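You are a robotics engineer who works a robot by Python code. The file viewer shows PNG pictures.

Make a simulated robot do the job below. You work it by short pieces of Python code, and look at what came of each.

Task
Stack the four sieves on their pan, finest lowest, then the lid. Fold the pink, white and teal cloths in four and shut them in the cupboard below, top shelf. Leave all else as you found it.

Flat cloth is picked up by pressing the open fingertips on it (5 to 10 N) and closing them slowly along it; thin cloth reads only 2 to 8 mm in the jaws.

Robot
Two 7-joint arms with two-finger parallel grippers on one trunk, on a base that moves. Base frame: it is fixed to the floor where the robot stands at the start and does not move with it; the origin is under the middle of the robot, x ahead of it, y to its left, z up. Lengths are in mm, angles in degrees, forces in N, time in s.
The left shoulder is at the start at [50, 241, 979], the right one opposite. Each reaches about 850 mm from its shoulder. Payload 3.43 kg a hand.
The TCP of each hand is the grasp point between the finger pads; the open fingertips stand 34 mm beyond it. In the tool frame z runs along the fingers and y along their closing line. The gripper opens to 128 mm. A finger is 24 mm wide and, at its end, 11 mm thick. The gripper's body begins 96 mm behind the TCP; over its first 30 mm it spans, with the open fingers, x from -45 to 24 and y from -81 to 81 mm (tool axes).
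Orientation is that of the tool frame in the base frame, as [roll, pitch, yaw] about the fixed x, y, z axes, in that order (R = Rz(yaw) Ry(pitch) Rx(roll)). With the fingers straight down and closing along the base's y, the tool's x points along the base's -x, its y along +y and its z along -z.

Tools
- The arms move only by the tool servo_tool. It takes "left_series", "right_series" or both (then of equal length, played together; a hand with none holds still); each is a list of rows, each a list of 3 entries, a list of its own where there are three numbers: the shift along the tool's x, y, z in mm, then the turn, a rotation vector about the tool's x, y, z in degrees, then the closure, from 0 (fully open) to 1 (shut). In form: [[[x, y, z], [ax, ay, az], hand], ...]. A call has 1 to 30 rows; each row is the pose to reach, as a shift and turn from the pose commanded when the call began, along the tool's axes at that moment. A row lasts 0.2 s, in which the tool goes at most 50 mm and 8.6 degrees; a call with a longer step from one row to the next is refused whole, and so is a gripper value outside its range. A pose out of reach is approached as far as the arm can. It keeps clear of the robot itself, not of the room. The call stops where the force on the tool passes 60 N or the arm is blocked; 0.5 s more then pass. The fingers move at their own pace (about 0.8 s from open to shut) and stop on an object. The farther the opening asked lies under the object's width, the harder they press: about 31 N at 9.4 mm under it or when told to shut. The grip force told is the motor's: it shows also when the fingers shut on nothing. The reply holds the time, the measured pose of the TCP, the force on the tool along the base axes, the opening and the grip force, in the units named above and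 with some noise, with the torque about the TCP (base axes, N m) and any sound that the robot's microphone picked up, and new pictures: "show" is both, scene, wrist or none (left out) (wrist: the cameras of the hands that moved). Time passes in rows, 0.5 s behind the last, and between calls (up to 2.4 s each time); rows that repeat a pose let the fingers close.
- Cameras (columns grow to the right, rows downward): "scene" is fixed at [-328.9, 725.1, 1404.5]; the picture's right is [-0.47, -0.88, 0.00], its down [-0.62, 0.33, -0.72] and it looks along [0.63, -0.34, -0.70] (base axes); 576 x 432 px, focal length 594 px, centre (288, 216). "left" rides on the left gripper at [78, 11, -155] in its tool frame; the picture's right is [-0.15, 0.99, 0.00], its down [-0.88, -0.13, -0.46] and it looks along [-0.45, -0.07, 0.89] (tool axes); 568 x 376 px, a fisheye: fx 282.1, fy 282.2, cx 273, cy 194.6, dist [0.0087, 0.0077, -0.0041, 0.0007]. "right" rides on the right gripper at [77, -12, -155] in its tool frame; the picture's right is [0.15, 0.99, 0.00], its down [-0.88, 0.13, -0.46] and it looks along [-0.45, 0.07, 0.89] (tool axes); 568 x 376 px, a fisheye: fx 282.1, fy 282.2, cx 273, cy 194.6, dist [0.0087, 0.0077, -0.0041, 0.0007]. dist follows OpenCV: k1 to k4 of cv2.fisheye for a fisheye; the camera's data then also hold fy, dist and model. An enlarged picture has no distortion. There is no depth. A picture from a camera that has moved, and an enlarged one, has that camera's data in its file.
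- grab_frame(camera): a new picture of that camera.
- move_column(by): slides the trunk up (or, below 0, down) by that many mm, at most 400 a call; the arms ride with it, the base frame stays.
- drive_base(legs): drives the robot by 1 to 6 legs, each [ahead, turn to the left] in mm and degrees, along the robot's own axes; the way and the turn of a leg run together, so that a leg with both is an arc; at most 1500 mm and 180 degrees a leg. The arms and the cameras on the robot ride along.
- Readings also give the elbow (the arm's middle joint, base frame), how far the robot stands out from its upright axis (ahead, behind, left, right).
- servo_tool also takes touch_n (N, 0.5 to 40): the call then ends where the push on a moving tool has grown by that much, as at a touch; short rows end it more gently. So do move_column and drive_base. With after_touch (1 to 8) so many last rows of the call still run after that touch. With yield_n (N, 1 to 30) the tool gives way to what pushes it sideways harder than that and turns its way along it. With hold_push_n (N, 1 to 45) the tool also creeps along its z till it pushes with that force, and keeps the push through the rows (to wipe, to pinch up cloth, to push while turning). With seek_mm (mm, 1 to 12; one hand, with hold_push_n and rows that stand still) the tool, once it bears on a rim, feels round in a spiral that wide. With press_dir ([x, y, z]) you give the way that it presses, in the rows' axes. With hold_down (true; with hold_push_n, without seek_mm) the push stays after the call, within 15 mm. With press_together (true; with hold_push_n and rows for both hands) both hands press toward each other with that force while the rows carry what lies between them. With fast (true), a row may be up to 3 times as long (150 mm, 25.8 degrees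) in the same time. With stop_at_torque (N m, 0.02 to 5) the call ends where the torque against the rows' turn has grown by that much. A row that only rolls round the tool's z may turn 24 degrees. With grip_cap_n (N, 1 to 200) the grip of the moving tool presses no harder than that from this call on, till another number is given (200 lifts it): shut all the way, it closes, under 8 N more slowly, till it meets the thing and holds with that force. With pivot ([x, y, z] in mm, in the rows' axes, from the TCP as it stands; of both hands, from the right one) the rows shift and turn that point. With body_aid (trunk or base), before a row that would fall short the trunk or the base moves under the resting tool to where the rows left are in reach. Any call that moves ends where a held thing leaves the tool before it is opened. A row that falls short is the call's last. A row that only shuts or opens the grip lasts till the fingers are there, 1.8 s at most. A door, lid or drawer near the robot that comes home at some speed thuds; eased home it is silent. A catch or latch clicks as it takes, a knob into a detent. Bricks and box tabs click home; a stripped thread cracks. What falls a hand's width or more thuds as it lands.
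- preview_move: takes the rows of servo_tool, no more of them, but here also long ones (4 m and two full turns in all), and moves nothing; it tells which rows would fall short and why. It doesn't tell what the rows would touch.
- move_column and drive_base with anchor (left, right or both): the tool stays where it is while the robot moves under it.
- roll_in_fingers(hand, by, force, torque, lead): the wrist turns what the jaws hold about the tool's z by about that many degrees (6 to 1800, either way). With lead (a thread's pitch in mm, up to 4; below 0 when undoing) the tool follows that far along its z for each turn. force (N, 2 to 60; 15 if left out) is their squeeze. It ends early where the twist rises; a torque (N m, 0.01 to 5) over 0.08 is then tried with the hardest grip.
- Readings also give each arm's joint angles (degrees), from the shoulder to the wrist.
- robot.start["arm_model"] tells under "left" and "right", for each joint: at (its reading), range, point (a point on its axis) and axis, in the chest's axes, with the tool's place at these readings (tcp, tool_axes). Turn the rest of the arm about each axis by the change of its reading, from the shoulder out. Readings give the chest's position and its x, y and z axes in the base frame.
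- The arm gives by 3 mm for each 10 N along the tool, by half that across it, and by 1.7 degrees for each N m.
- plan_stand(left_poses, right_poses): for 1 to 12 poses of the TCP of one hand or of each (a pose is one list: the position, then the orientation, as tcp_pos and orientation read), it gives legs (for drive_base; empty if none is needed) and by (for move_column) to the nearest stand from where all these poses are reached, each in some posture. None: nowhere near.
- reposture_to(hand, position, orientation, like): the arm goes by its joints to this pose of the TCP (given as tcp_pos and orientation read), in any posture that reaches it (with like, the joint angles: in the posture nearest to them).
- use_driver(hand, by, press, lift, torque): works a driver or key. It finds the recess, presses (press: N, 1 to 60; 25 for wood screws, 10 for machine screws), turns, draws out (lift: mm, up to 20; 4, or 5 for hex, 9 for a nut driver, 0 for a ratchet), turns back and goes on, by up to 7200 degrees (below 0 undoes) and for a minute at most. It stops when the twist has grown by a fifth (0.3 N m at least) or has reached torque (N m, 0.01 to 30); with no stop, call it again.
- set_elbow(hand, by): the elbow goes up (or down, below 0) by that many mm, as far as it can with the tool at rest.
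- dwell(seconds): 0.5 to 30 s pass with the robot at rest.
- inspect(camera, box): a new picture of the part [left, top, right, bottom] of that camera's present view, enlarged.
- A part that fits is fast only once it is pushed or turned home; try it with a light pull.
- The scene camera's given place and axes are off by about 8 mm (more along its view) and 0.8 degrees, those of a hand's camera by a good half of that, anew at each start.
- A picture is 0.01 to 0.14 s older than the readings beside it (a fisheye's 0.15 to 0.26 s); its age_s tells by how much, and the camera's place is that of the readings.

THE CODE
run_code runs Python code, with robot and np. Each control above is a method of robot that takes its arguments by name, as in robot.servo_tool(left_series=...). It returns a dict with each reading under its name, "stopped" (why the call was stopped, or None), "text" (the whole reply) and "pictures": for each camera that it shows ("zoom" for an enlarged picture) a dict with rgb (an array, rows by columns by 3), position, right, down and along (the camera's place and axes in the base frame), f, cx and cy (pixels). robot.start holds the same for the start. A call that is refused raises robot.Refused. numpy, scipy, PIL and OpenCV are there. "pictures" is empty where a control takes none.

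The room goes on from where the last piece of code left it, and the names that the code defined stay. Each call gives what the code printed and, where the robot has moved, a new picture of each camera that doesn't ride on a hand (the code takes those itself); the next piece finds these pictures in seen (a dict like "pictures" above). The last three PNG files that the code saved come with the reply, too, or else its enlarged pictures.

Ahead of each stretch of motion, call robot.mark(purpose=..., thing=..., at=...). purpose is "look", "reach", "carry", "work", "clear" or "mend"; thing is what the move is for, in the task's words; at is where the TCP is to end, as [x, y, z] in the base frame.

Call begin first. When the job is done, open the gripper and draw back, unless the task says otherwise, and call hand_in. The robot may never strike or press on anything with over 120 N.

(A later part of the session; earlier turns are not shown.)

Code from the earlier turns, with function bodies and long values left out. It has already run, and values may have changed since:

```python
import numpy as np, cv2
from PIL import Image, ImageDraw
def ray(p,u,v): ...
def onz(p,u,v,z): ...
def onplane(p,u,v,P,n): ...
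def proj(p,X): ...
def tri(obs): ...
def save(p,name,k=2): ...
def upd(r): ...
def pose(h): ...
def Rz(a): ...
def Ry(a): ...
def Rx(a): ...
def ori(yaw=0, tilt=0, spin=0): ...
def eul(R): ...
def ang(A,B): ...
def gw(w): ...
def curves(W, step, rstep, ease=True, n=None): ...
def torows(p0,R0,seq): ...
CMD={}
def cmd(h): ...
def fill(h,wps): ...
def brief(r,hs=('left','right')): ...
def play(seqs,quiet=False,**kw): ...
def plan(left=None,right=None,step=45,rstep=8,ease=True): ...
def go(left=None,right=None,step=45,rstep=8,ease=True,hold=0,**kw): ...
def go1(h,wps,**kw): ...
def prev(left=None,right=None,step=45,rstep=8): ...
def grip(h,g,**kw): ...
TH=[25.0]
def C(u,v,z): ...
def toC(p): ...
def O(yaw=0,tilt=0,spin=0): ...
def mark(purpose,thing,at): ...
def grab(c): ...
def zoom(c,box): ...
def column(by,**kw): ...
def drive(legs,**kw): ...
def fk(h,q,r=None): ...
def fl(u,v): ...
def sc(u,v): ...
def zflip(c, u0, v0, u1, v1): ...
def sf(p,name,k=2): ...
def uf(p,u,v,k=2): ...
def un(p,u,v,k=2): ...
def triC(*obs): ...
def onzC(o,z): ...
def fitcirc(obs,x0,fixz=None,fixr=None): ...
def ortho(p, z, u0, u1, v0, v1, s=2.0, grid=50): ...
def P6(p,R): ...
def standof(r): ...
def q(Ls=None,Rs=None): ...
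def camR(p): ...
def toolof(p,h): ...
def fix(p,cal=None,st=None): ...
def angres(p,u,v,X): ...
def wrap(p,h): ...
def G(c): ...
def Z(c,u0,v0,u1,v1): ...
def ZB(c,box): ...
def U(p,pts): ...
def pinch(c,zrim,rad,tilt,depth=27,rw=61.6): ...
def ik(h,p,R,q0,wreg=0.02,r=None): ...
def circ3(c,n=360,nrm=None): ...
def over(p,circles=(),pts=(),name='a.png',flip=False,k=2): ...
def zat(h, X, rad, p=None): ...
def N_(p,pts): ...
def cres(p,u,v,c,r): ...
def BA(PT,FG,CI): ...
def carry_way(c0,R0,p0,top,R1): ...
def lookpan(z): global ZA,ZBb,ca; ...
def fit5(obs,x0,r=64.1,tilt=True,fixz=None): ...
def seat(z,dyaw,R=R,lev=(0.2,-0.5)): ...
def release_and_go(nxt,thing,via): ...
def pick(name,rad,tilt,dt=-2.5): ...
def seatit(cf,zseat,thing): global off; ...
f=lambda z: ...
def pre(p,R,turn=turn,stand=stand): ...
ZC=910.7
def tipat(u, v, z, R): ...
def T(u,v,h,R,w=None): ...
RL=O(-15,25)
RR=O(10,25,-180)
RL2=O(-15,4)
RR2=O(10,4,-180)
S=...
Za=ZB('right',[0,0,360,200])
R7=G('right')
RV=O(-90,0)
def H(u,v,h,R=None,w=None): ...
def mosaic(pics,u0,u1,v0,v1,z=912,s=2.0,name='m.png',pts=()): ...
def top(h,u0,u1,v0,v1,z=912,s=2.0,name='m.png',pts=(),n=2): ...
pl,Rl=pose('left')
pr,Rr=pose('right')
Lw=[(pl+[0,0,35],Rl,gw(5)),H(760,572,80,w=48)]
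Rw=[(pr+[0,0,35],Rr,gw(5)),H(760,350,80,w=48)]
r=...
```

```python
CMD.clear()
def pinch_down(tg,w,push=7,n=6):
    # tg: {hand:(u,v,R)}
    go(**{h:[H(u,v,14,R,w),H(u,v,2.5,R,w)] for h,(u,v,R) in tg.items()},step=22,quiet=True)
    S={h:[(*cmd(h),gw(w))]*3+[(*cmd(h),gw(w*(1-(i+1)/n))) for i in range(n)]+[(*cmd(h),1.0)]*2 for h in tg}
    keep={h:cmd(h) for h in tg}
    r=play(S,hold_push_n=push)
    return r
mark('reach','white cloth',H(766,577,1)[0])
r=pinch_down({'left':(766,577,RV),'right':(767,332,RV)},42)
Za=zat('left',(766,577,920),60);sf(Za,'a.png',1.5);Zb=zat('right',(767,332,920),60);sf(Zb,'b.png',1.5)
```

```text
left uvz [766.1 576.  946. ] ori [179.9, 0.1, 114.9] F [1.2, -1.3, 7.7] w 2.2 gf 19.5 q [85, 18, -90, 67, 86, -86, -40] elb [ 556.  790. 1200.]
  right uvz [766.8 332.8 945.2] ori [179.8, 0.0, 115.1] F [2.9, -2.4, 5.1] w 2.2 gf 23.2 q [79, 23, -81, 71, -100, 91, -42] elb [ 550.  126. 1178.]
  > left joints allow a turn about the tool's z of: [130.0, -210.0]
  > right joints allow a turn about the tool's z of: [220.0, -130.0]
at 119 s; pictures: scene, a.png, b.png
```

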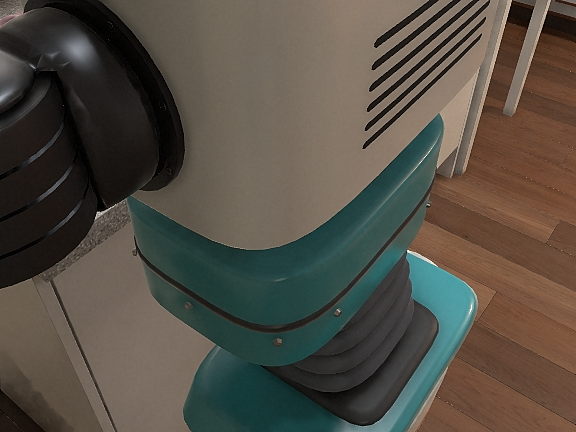

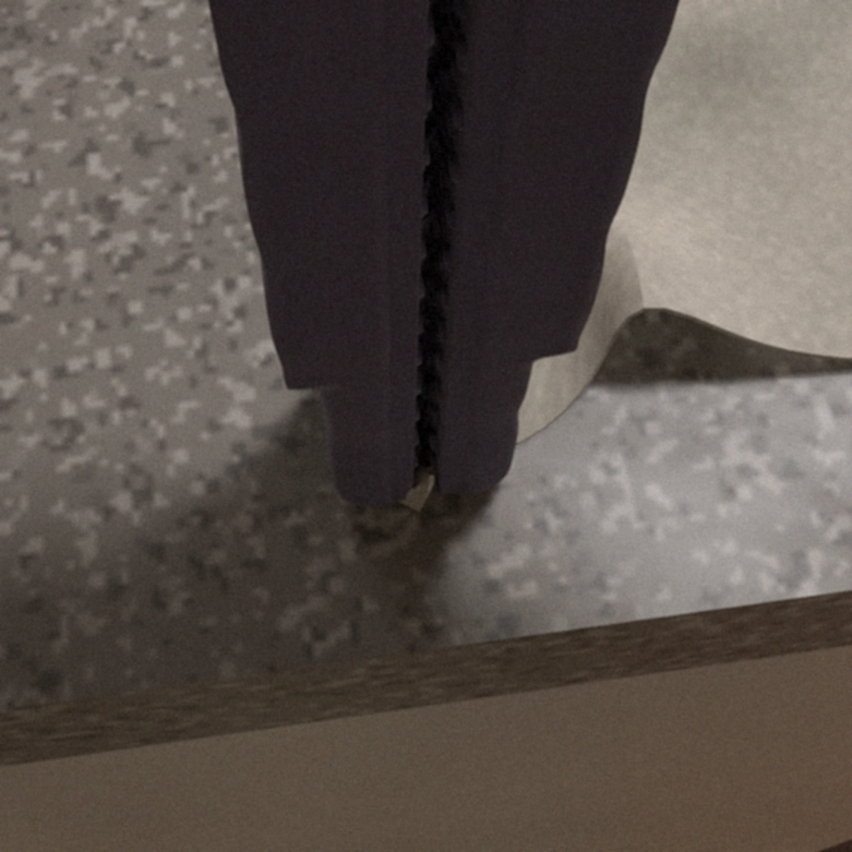

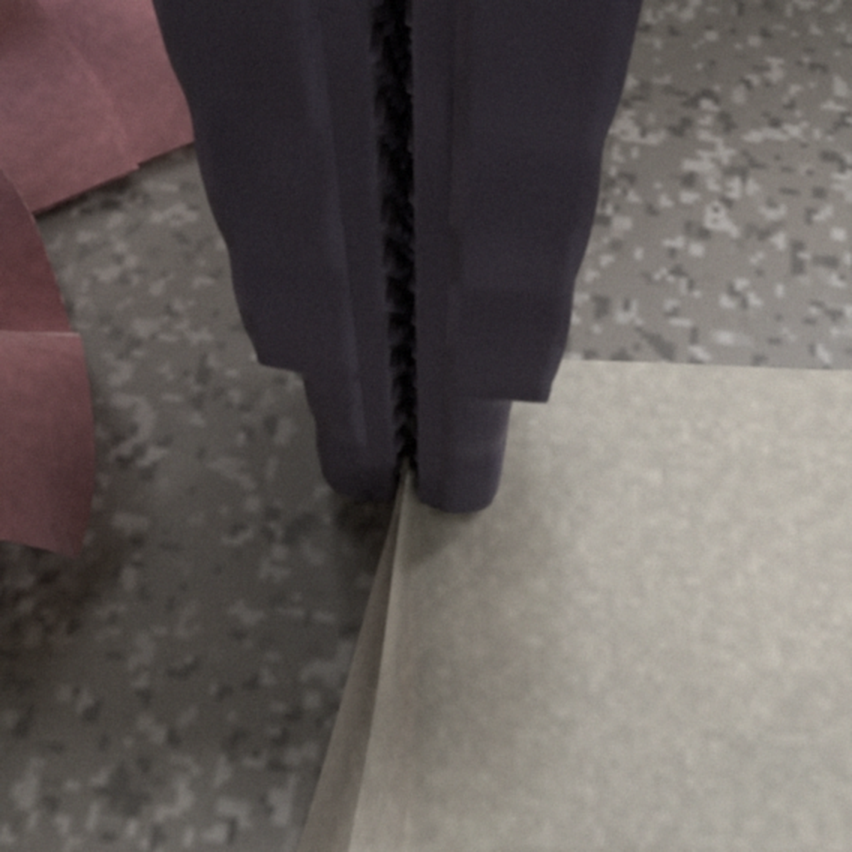

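```python
CMD.clear()
mark('work','white cloth',H(690,570,95)[0])
r=go(left=[H(755,576,35,w=0),H(700,573,90,w=0)],right=[H(756,330,35,w=0),H(700,325,90,w=0)],step=22)
L7=G('left');R7=G('right');sf(L7,'l.png');sf(R7,'r.png')
```

```text
left uvz [ 699.9  572.6 1029.7] ori [180.0, 0.1, 114.9] F [3.0, -2.2, -0.7] w 2.2 gf 19.5 q [92, 25, -86, 88, 91, -94, -27] elb [ 545.  830. 1240.]
  right uvz [ 700.7  325.3 1031.3] ori [180.0, -0.2, 115.1] F [1.0, 1.3, 0.5] w 2.2 gf 23.0 q [85, 32, -76, 92, -93, 100, -30] elb [ 533.   81. 1211.]
  > left joints allow a turn about the tool's z of: [140.0, -200.0]
  > right joints allow a turn about the tool's z of: [200.0, -140.0]
at 121 s; pictures: scene, l.png, r.png
```

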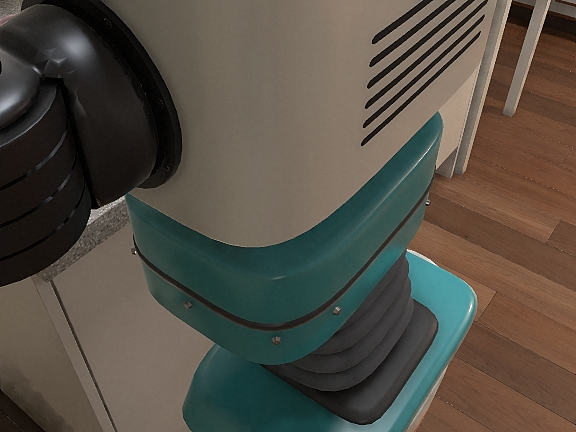

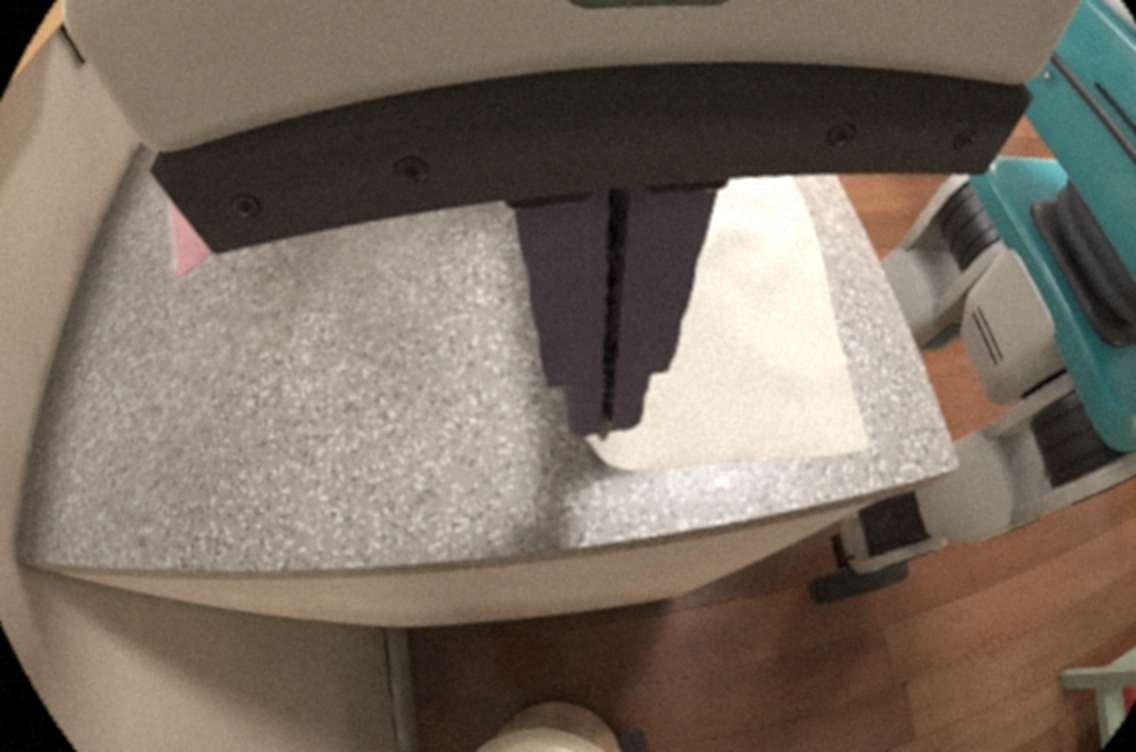

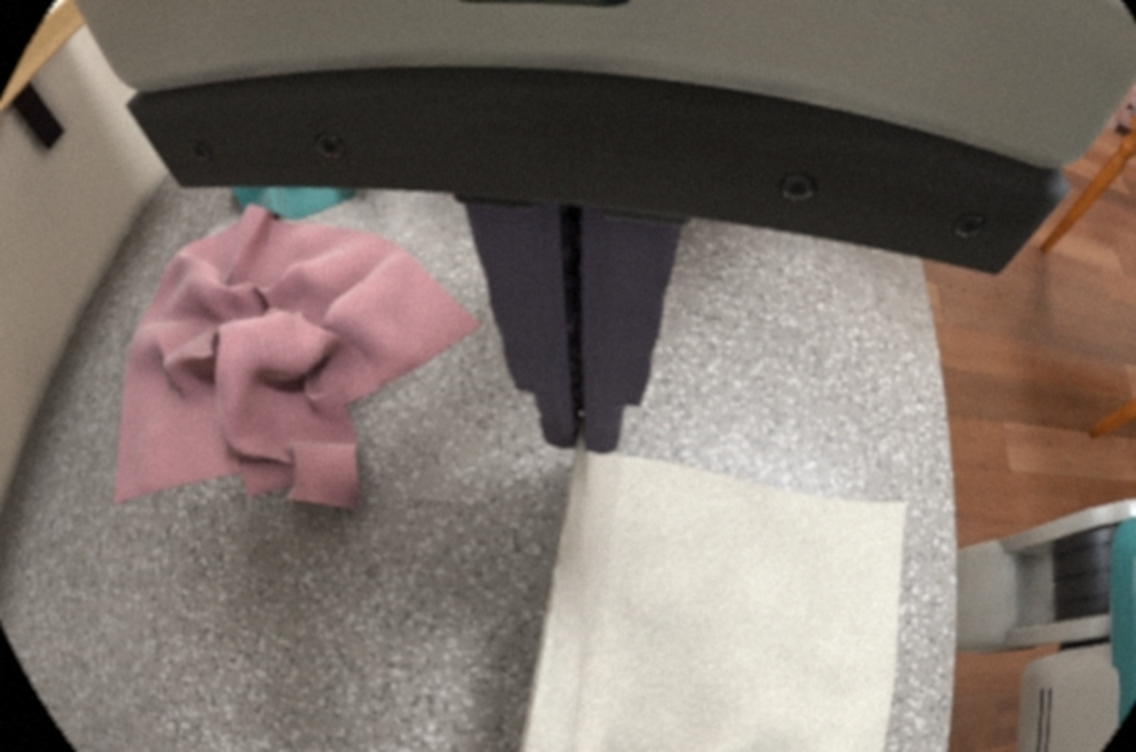

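```python
print(onzC(uf(L7,868,447),912),onzC(uf(R7,906,503),912))
r=go(left=[H(655,571,100,w=0),H(590,570,68,w=0),H(562,569,40,w=0)],right=[H(657,322,95,w=0),H(600,320,62,w=0),H(572,319,38,w=0)],step=22)
top('left',480,720,420,630,s=3.5,name='a.png');top('right',480,720,220,430,s=3.5,name='b.png')
```

```text
[553.  587.9 912. ] [527.2 319.1 912. ]
  left uvz [562.4 568.4 980.6] ori [180.0, 0.2, 114.9] F [3.5, -1.6, -1.0] w 2.2 gf 18.8 q [86, 33, -89, 120, 87, -90, -3] elb [ 525.  867. 1214.]
  right uvz [572.3 320.5 980.5] ori [179.9, -0.3, 115.2] F [1.1, 2.1, 1.7] w 2.2 gf 23.5 q [77, 43, -78, 123, -96, 96, -11] elb [ 495.   31. 1181.]
  > left joints allow a turn about the tool's z of: [160.0, -170.0]
  > right joints allow a turn about the tool's z of: [180.0, -160.0]
at 123 s; pictures: scene, a.png, b.png
```

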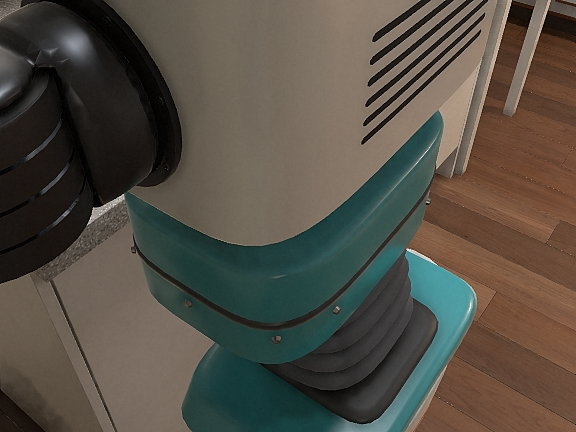

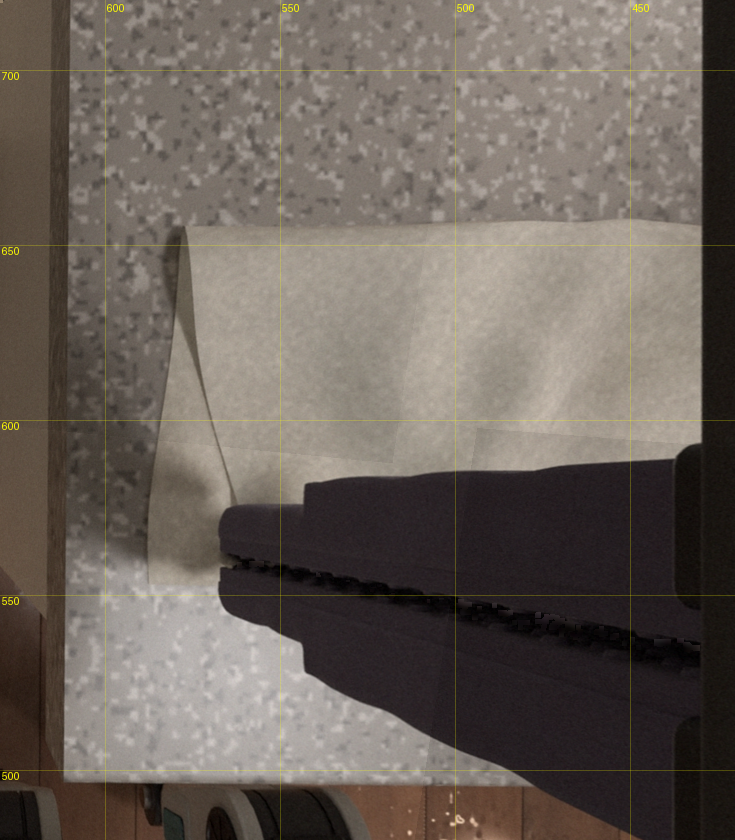

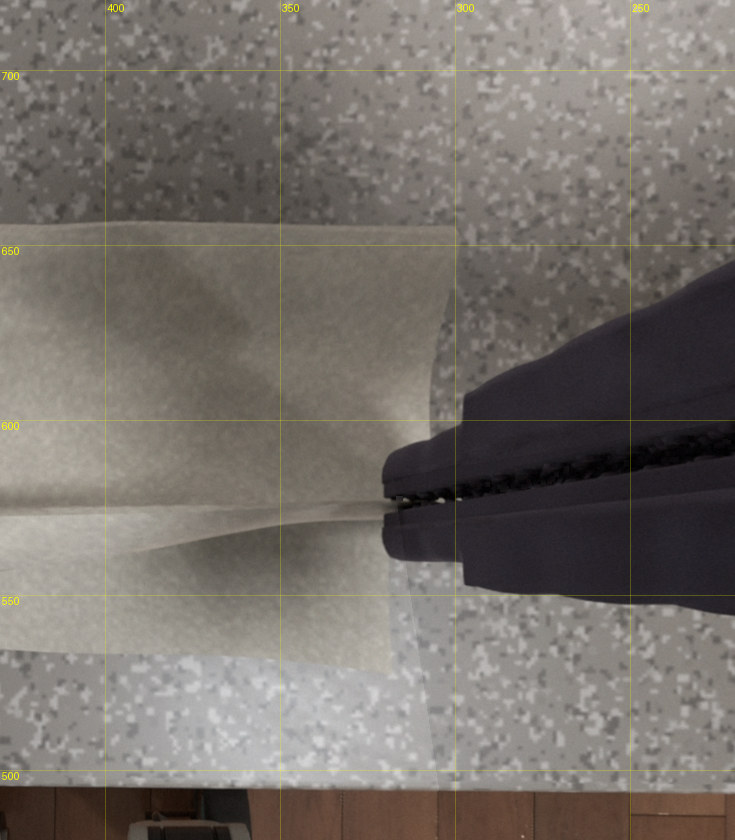

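```python
Za=zat('left',(585,572,935),65);sf(Za,'a.png',2);Zb=zat('right',(580,335,940),65);sf(Zb,'b.png',2)
Zc=ZB('right',[150,0,420,60]);sf(Zc,'c.png',2)
```

```text
at 123 s; pictures: a.png, b.png, c.png
```

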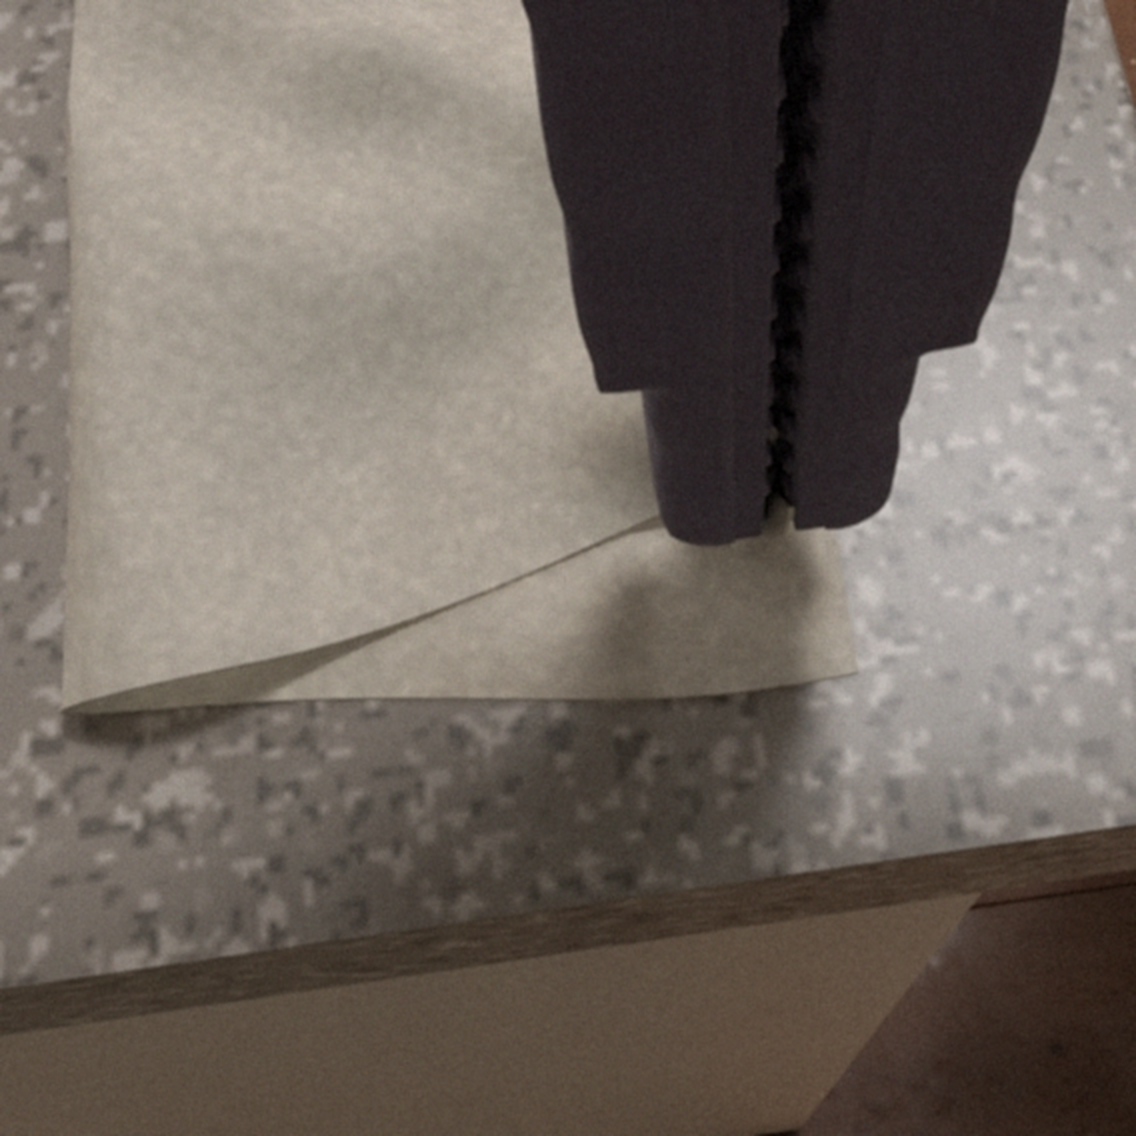

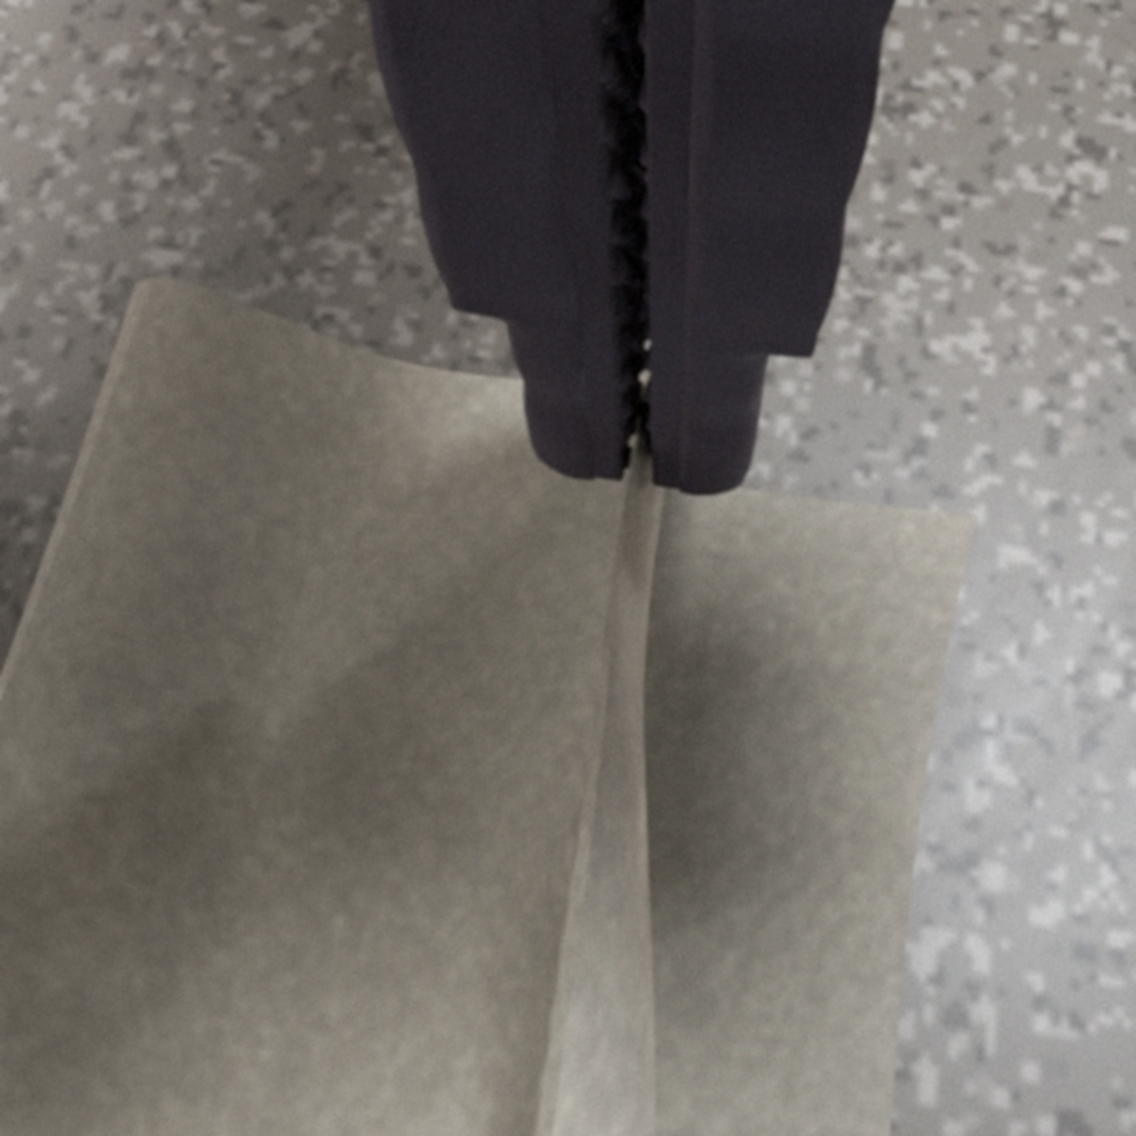

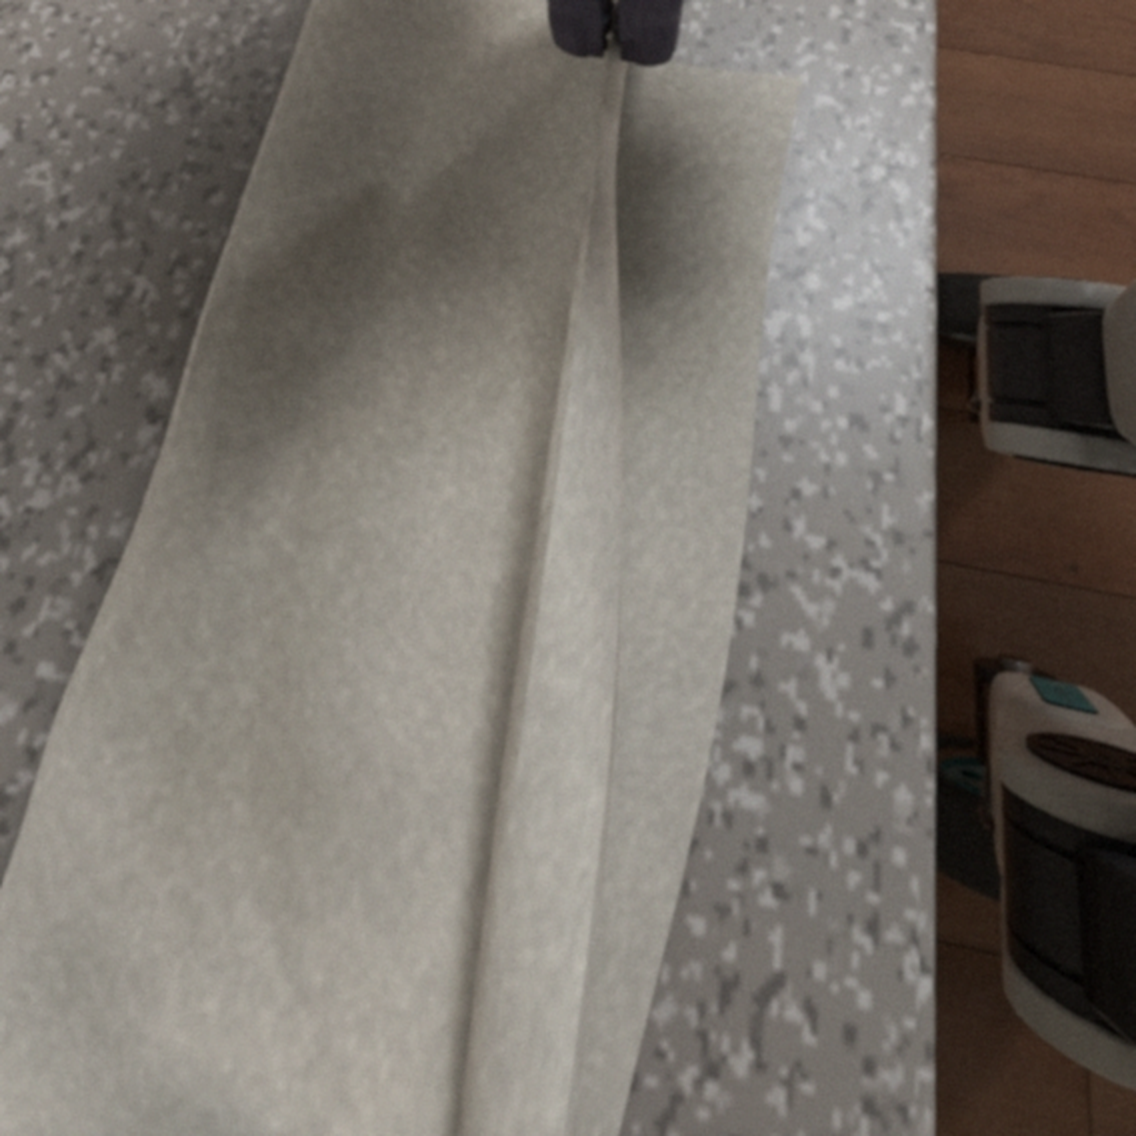

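```python
mark('mend','white cloth',H(608,575,8)[0])
r=go(left=[H(625,574,75,w=0),H(686,578,84,w=0),H(650,578,62,w=0),H(610,576,9,w=0)],right=[H(615,326,72,w=0),H(662,331,94,w=0),H(620,331,68,w=0),H(574,330,9,w=0)],step=22)
top('left',480,740,420,630,s=3.5,name='a.png');top('right',480,740,220,430,s=3.5,name='b.png')
```

```text
left uvz [609.4 575.6 949.4] ori [180.0, 0.2, 114.9] F [4.6, -2.8, -0.7] w 2.2 gf 19.1 q [82, 32, -90, 110, 82, -88, -12] elb [ 525.  865. 1197.]
  right uvz [574.8 331.  952. ] ori [179.8, -0.3, 115.1] F [1.1, 1.6, 2.6] w 2.2 gf 23.1 q [74, 41, -81, 121, -101, 94, -11] elb [ 498.   39. 1167.]
  > left joints allow a turn about the tool's z of: [160.0, -180.0]
  > right joints allow a turn about the tool's z of: [190.0, -160.0]
at 127 s; pictures: scene, a.png, b.png
```

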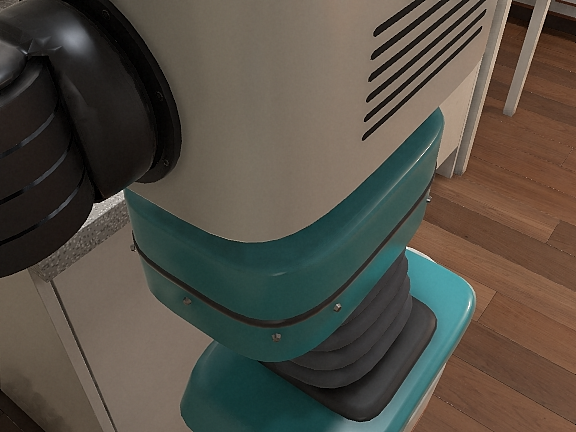

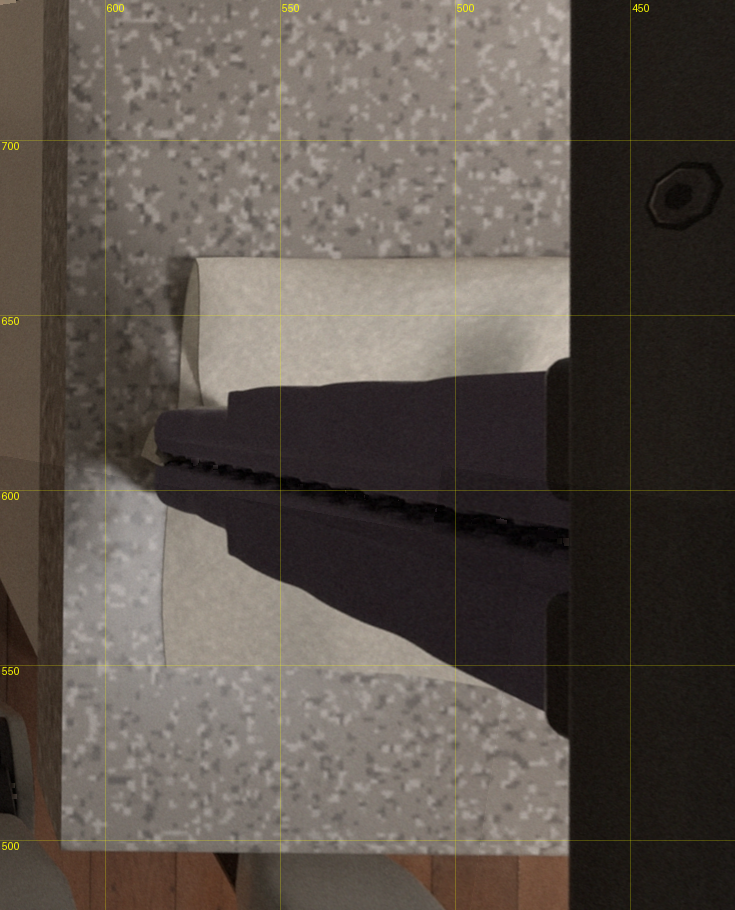

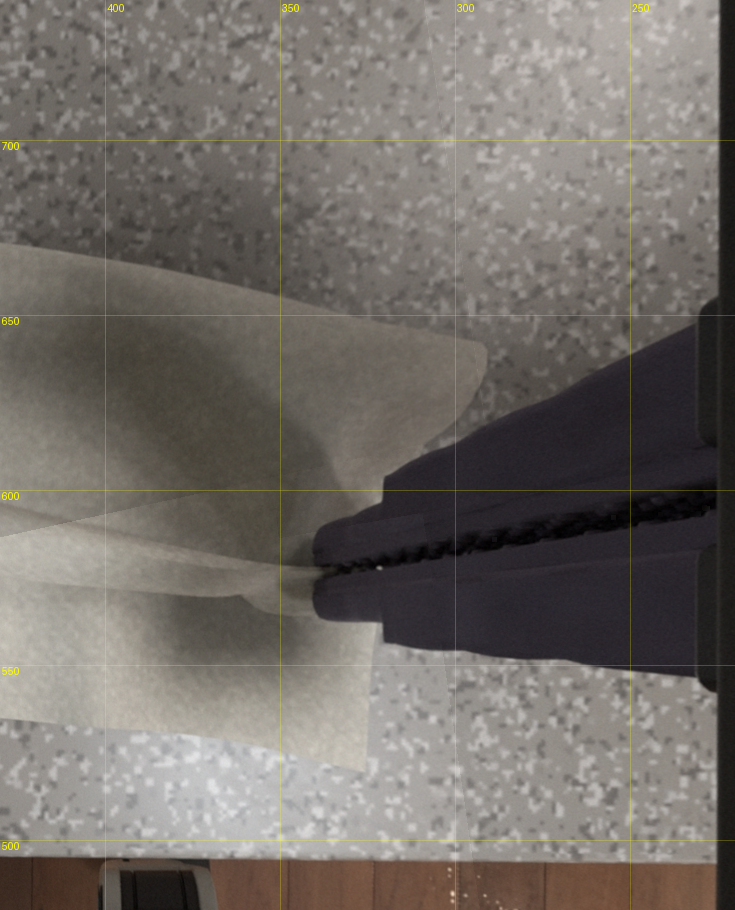

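```python
Za=zat('left',(625,565,920),75);sf(Za,'a.png',2);Zb=zat('right',(595,335,920),80);sf(Zb,'b.png',2)
Zc=ZB('right',[150,0,420,60]);sf(Zc,'c.png',2)
```

```text
at 127 s; pictures: a.png, b.png, c.png
```

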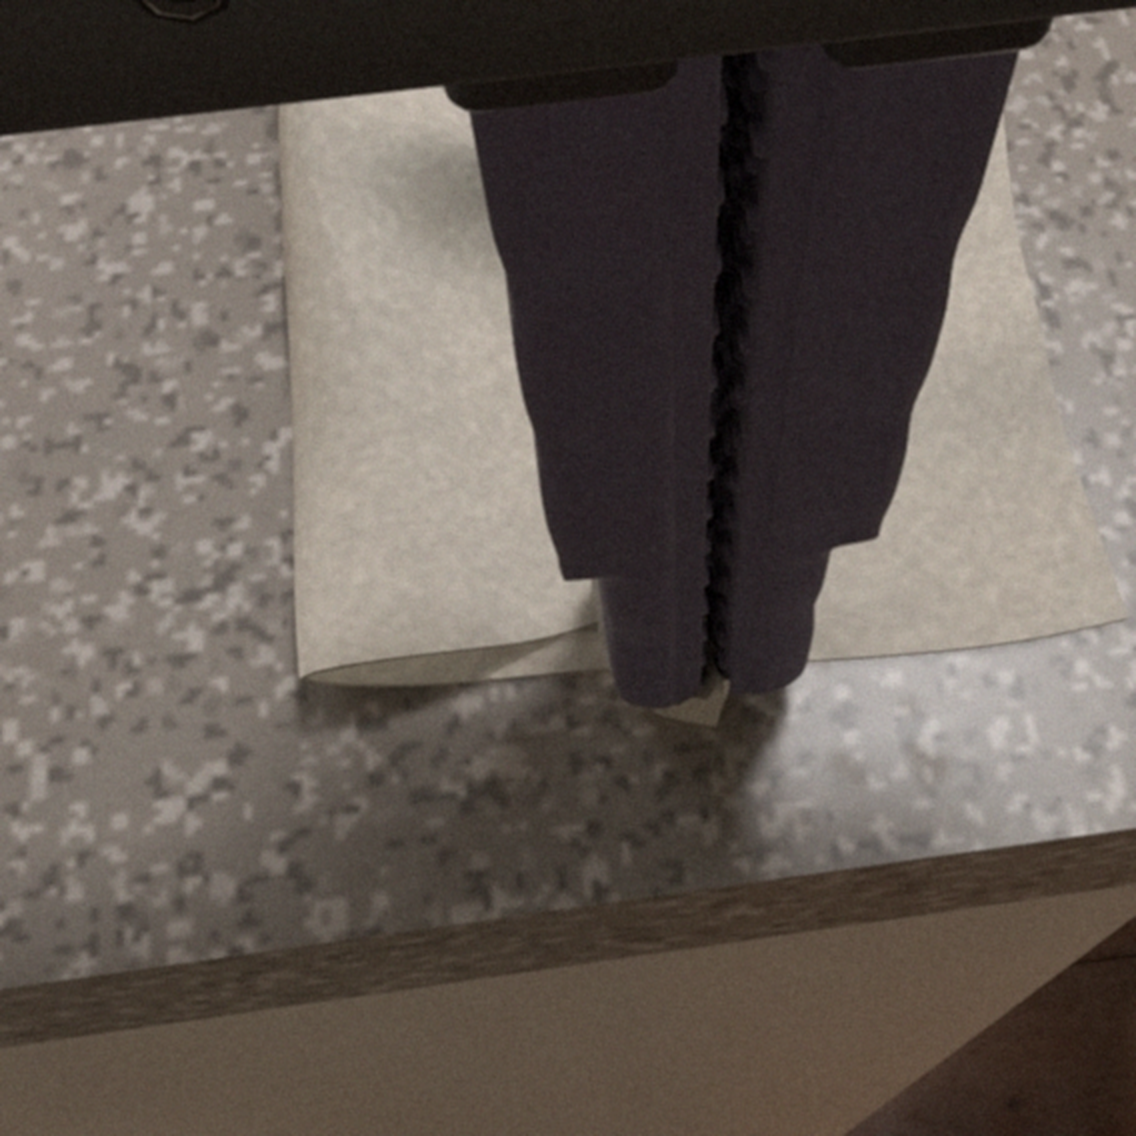

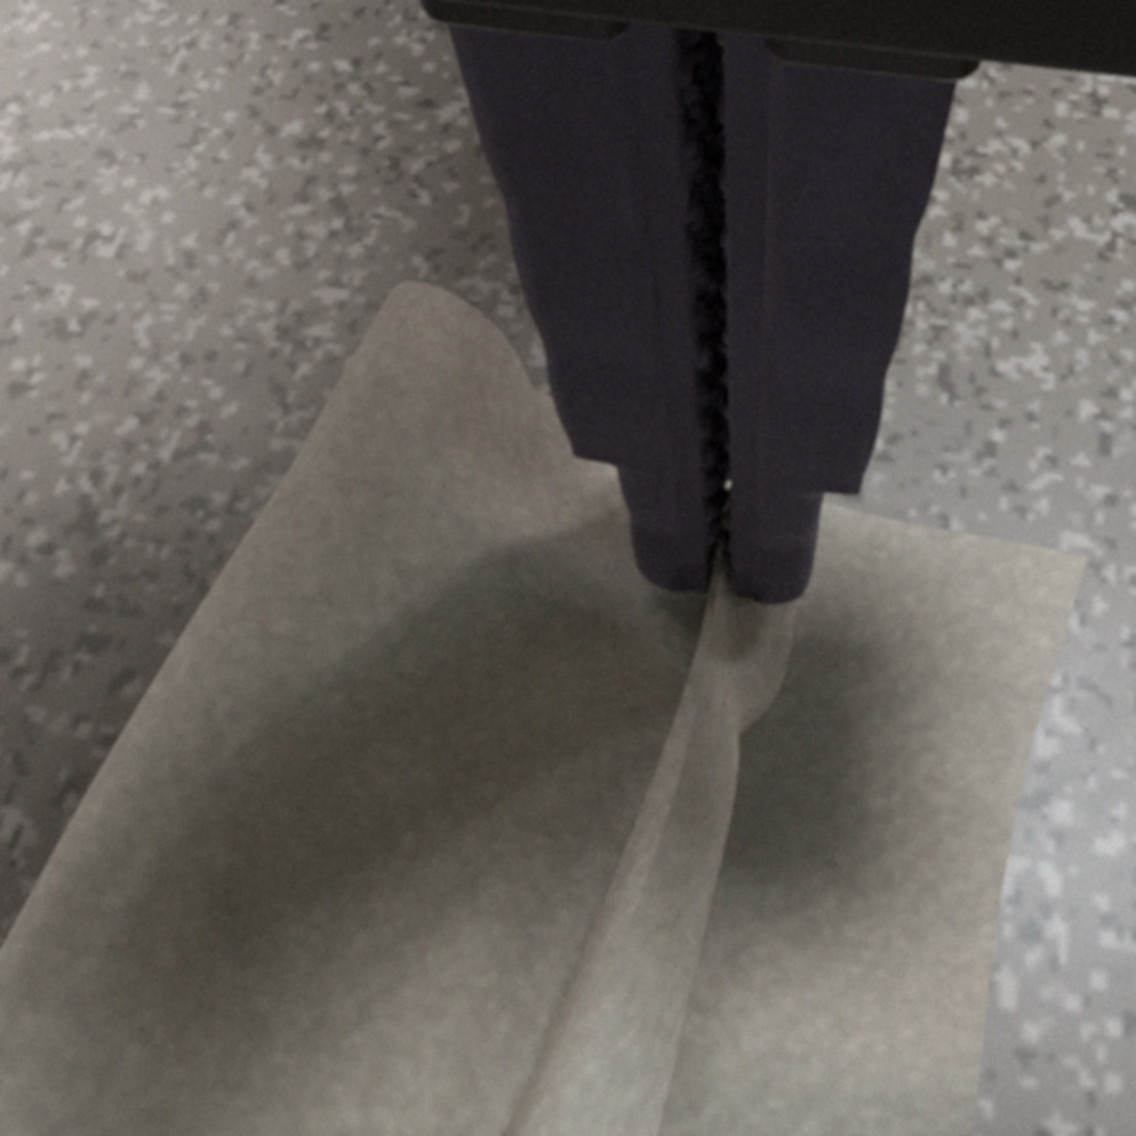

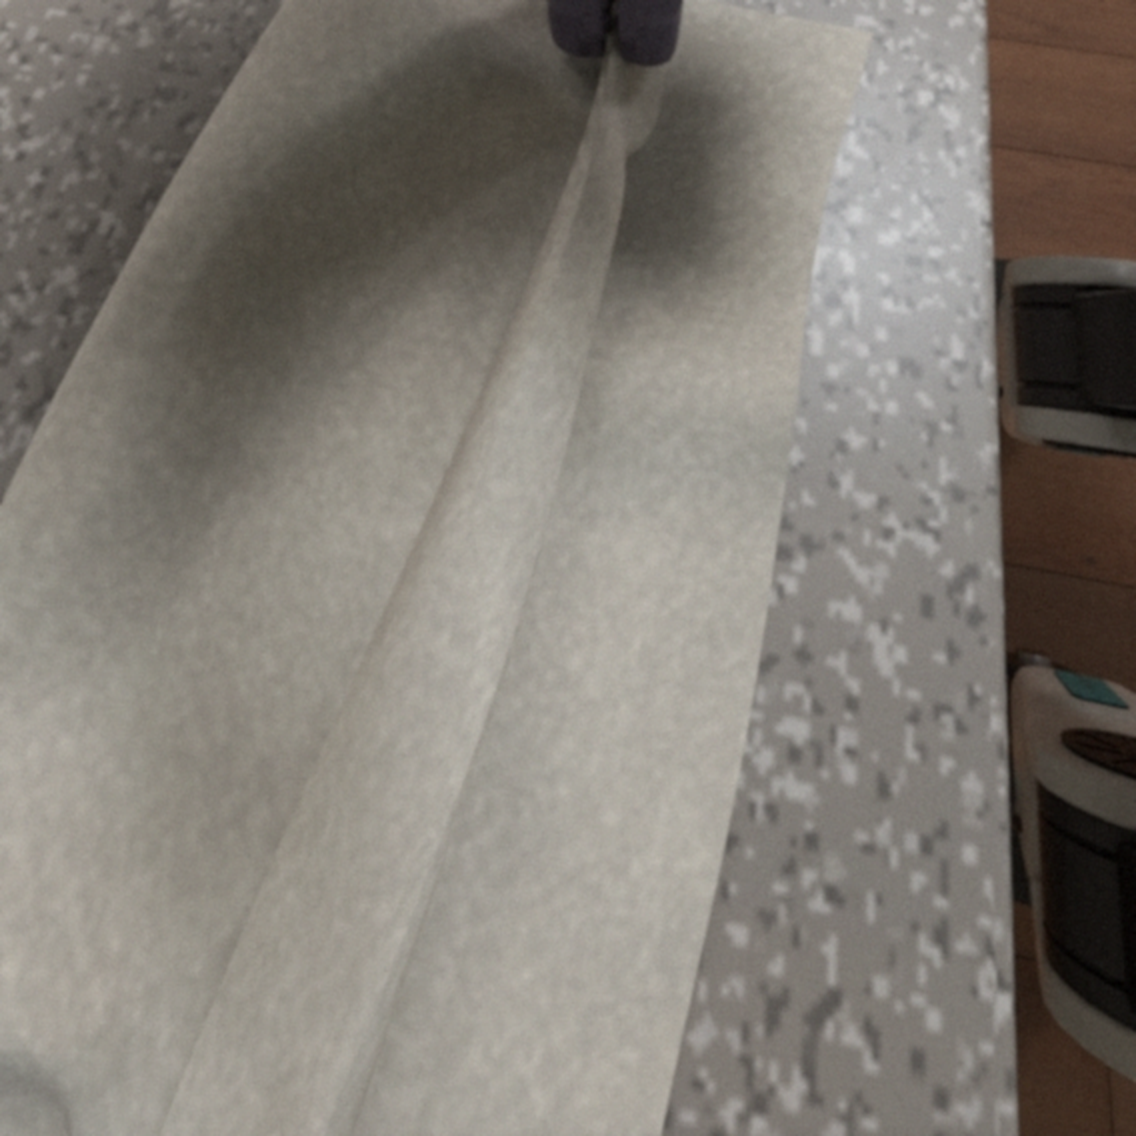

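```python
mark('work','white cloth',H(595,574,8)[0])
r=go(left=[H(600,573,10,w=0)],right=[H(563,331,10,w=0)],step=10,quiet=True)
mark('clear','white cloth',H(570,560,110)[0])
S={'left':[H(598,573,10,w=25),H(592,573,12,w=50),H(586,573,18,w=70)],'right':[H(561,331,10,w=25),H(555,331,12,w=50),H(549,331,18,w=70)]}
S2=curves({'left':[S['left'][-1],H(580,560,120,w=90)],'right':[S['right'][-1],H(560,315,120,w=90)]},35,8)
r=play({h:S[h]+S2[h] for h in S})
top('left',480,760,340,630,s=3.2,name='a.png');top('right',480,760,220,450,s=3.2,name='b.png')
```

```text
left uvz [ 580.7  560.1 1059.3] ori [-179.9, -0.5, 115.0] F [2.6, 0.2, -0.9] w 89.6 gf 0.0 q [95, 30, -82, 114, 98, -97, -5] elb [ 533.  852. 1256.]
  right uvz [ 560.7  315.1 1061.8] ori [-179.7, -0.1, 115.0] F [1.6, -1.5, 1.9] w 89.6 gf 0.1 q [90, 44, -75, 124, -81, 101, -8] elb [ 498.   28. 1233.]
  > left joints allow a turn about the tool's z of: [160.0, -180.0]
  > right joints allow a turn about the tool's z of: [180.0, -160.0]
at 130 s; pictures: scene, a.png, b.png
```

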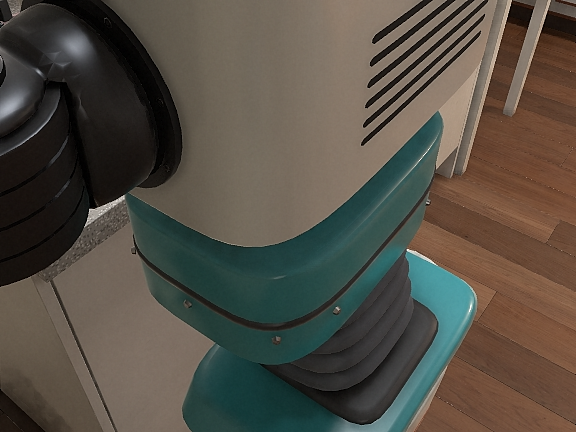

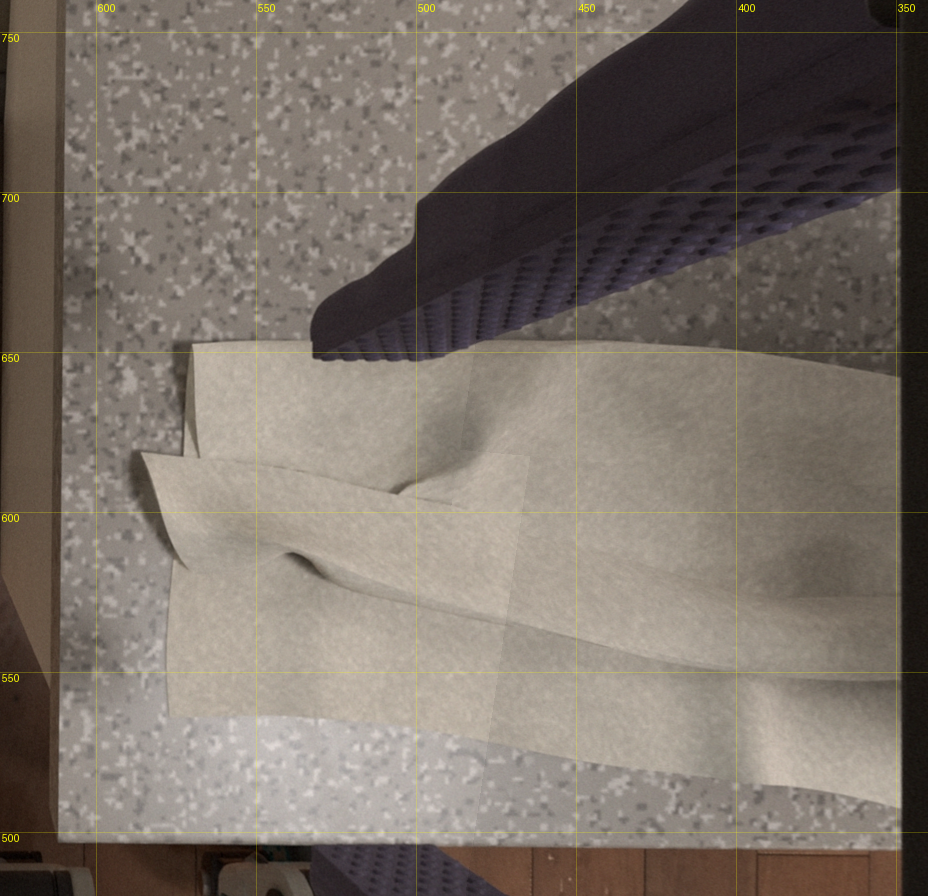

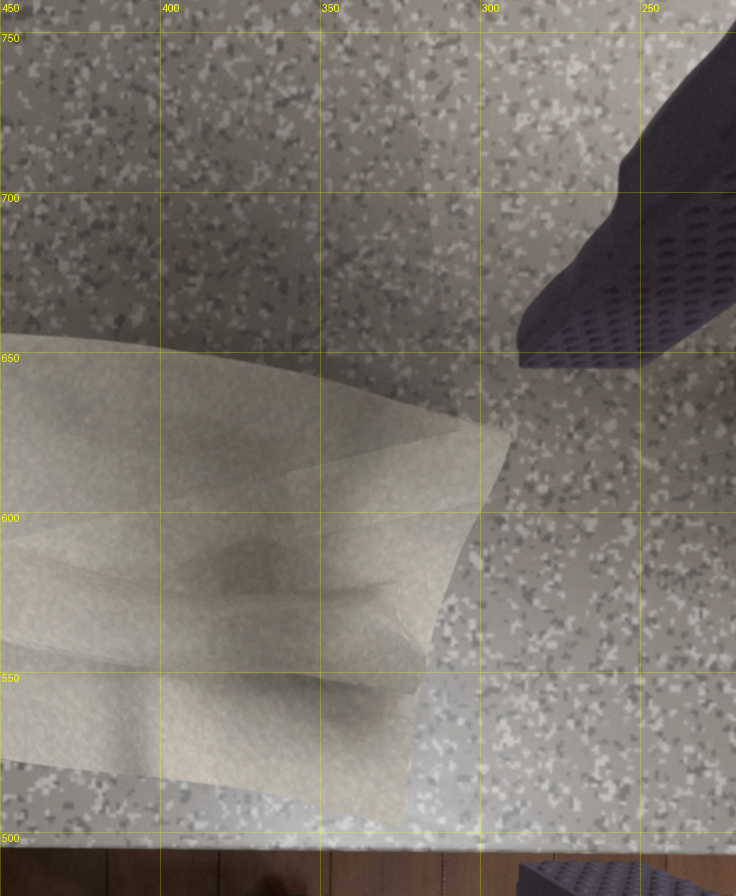

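```python
Za=zat('left',(595,530,920),85);sf(Za,'a.png',2);Zb=zat('right',(570,350,920),85);sf(Zb,'b.png',2)
Zc=zat('left',(590,420,920),95);sf(Zc,'c.png',2)
```

```text
at 130 s; pictures: a.png, b.png, c.png
```

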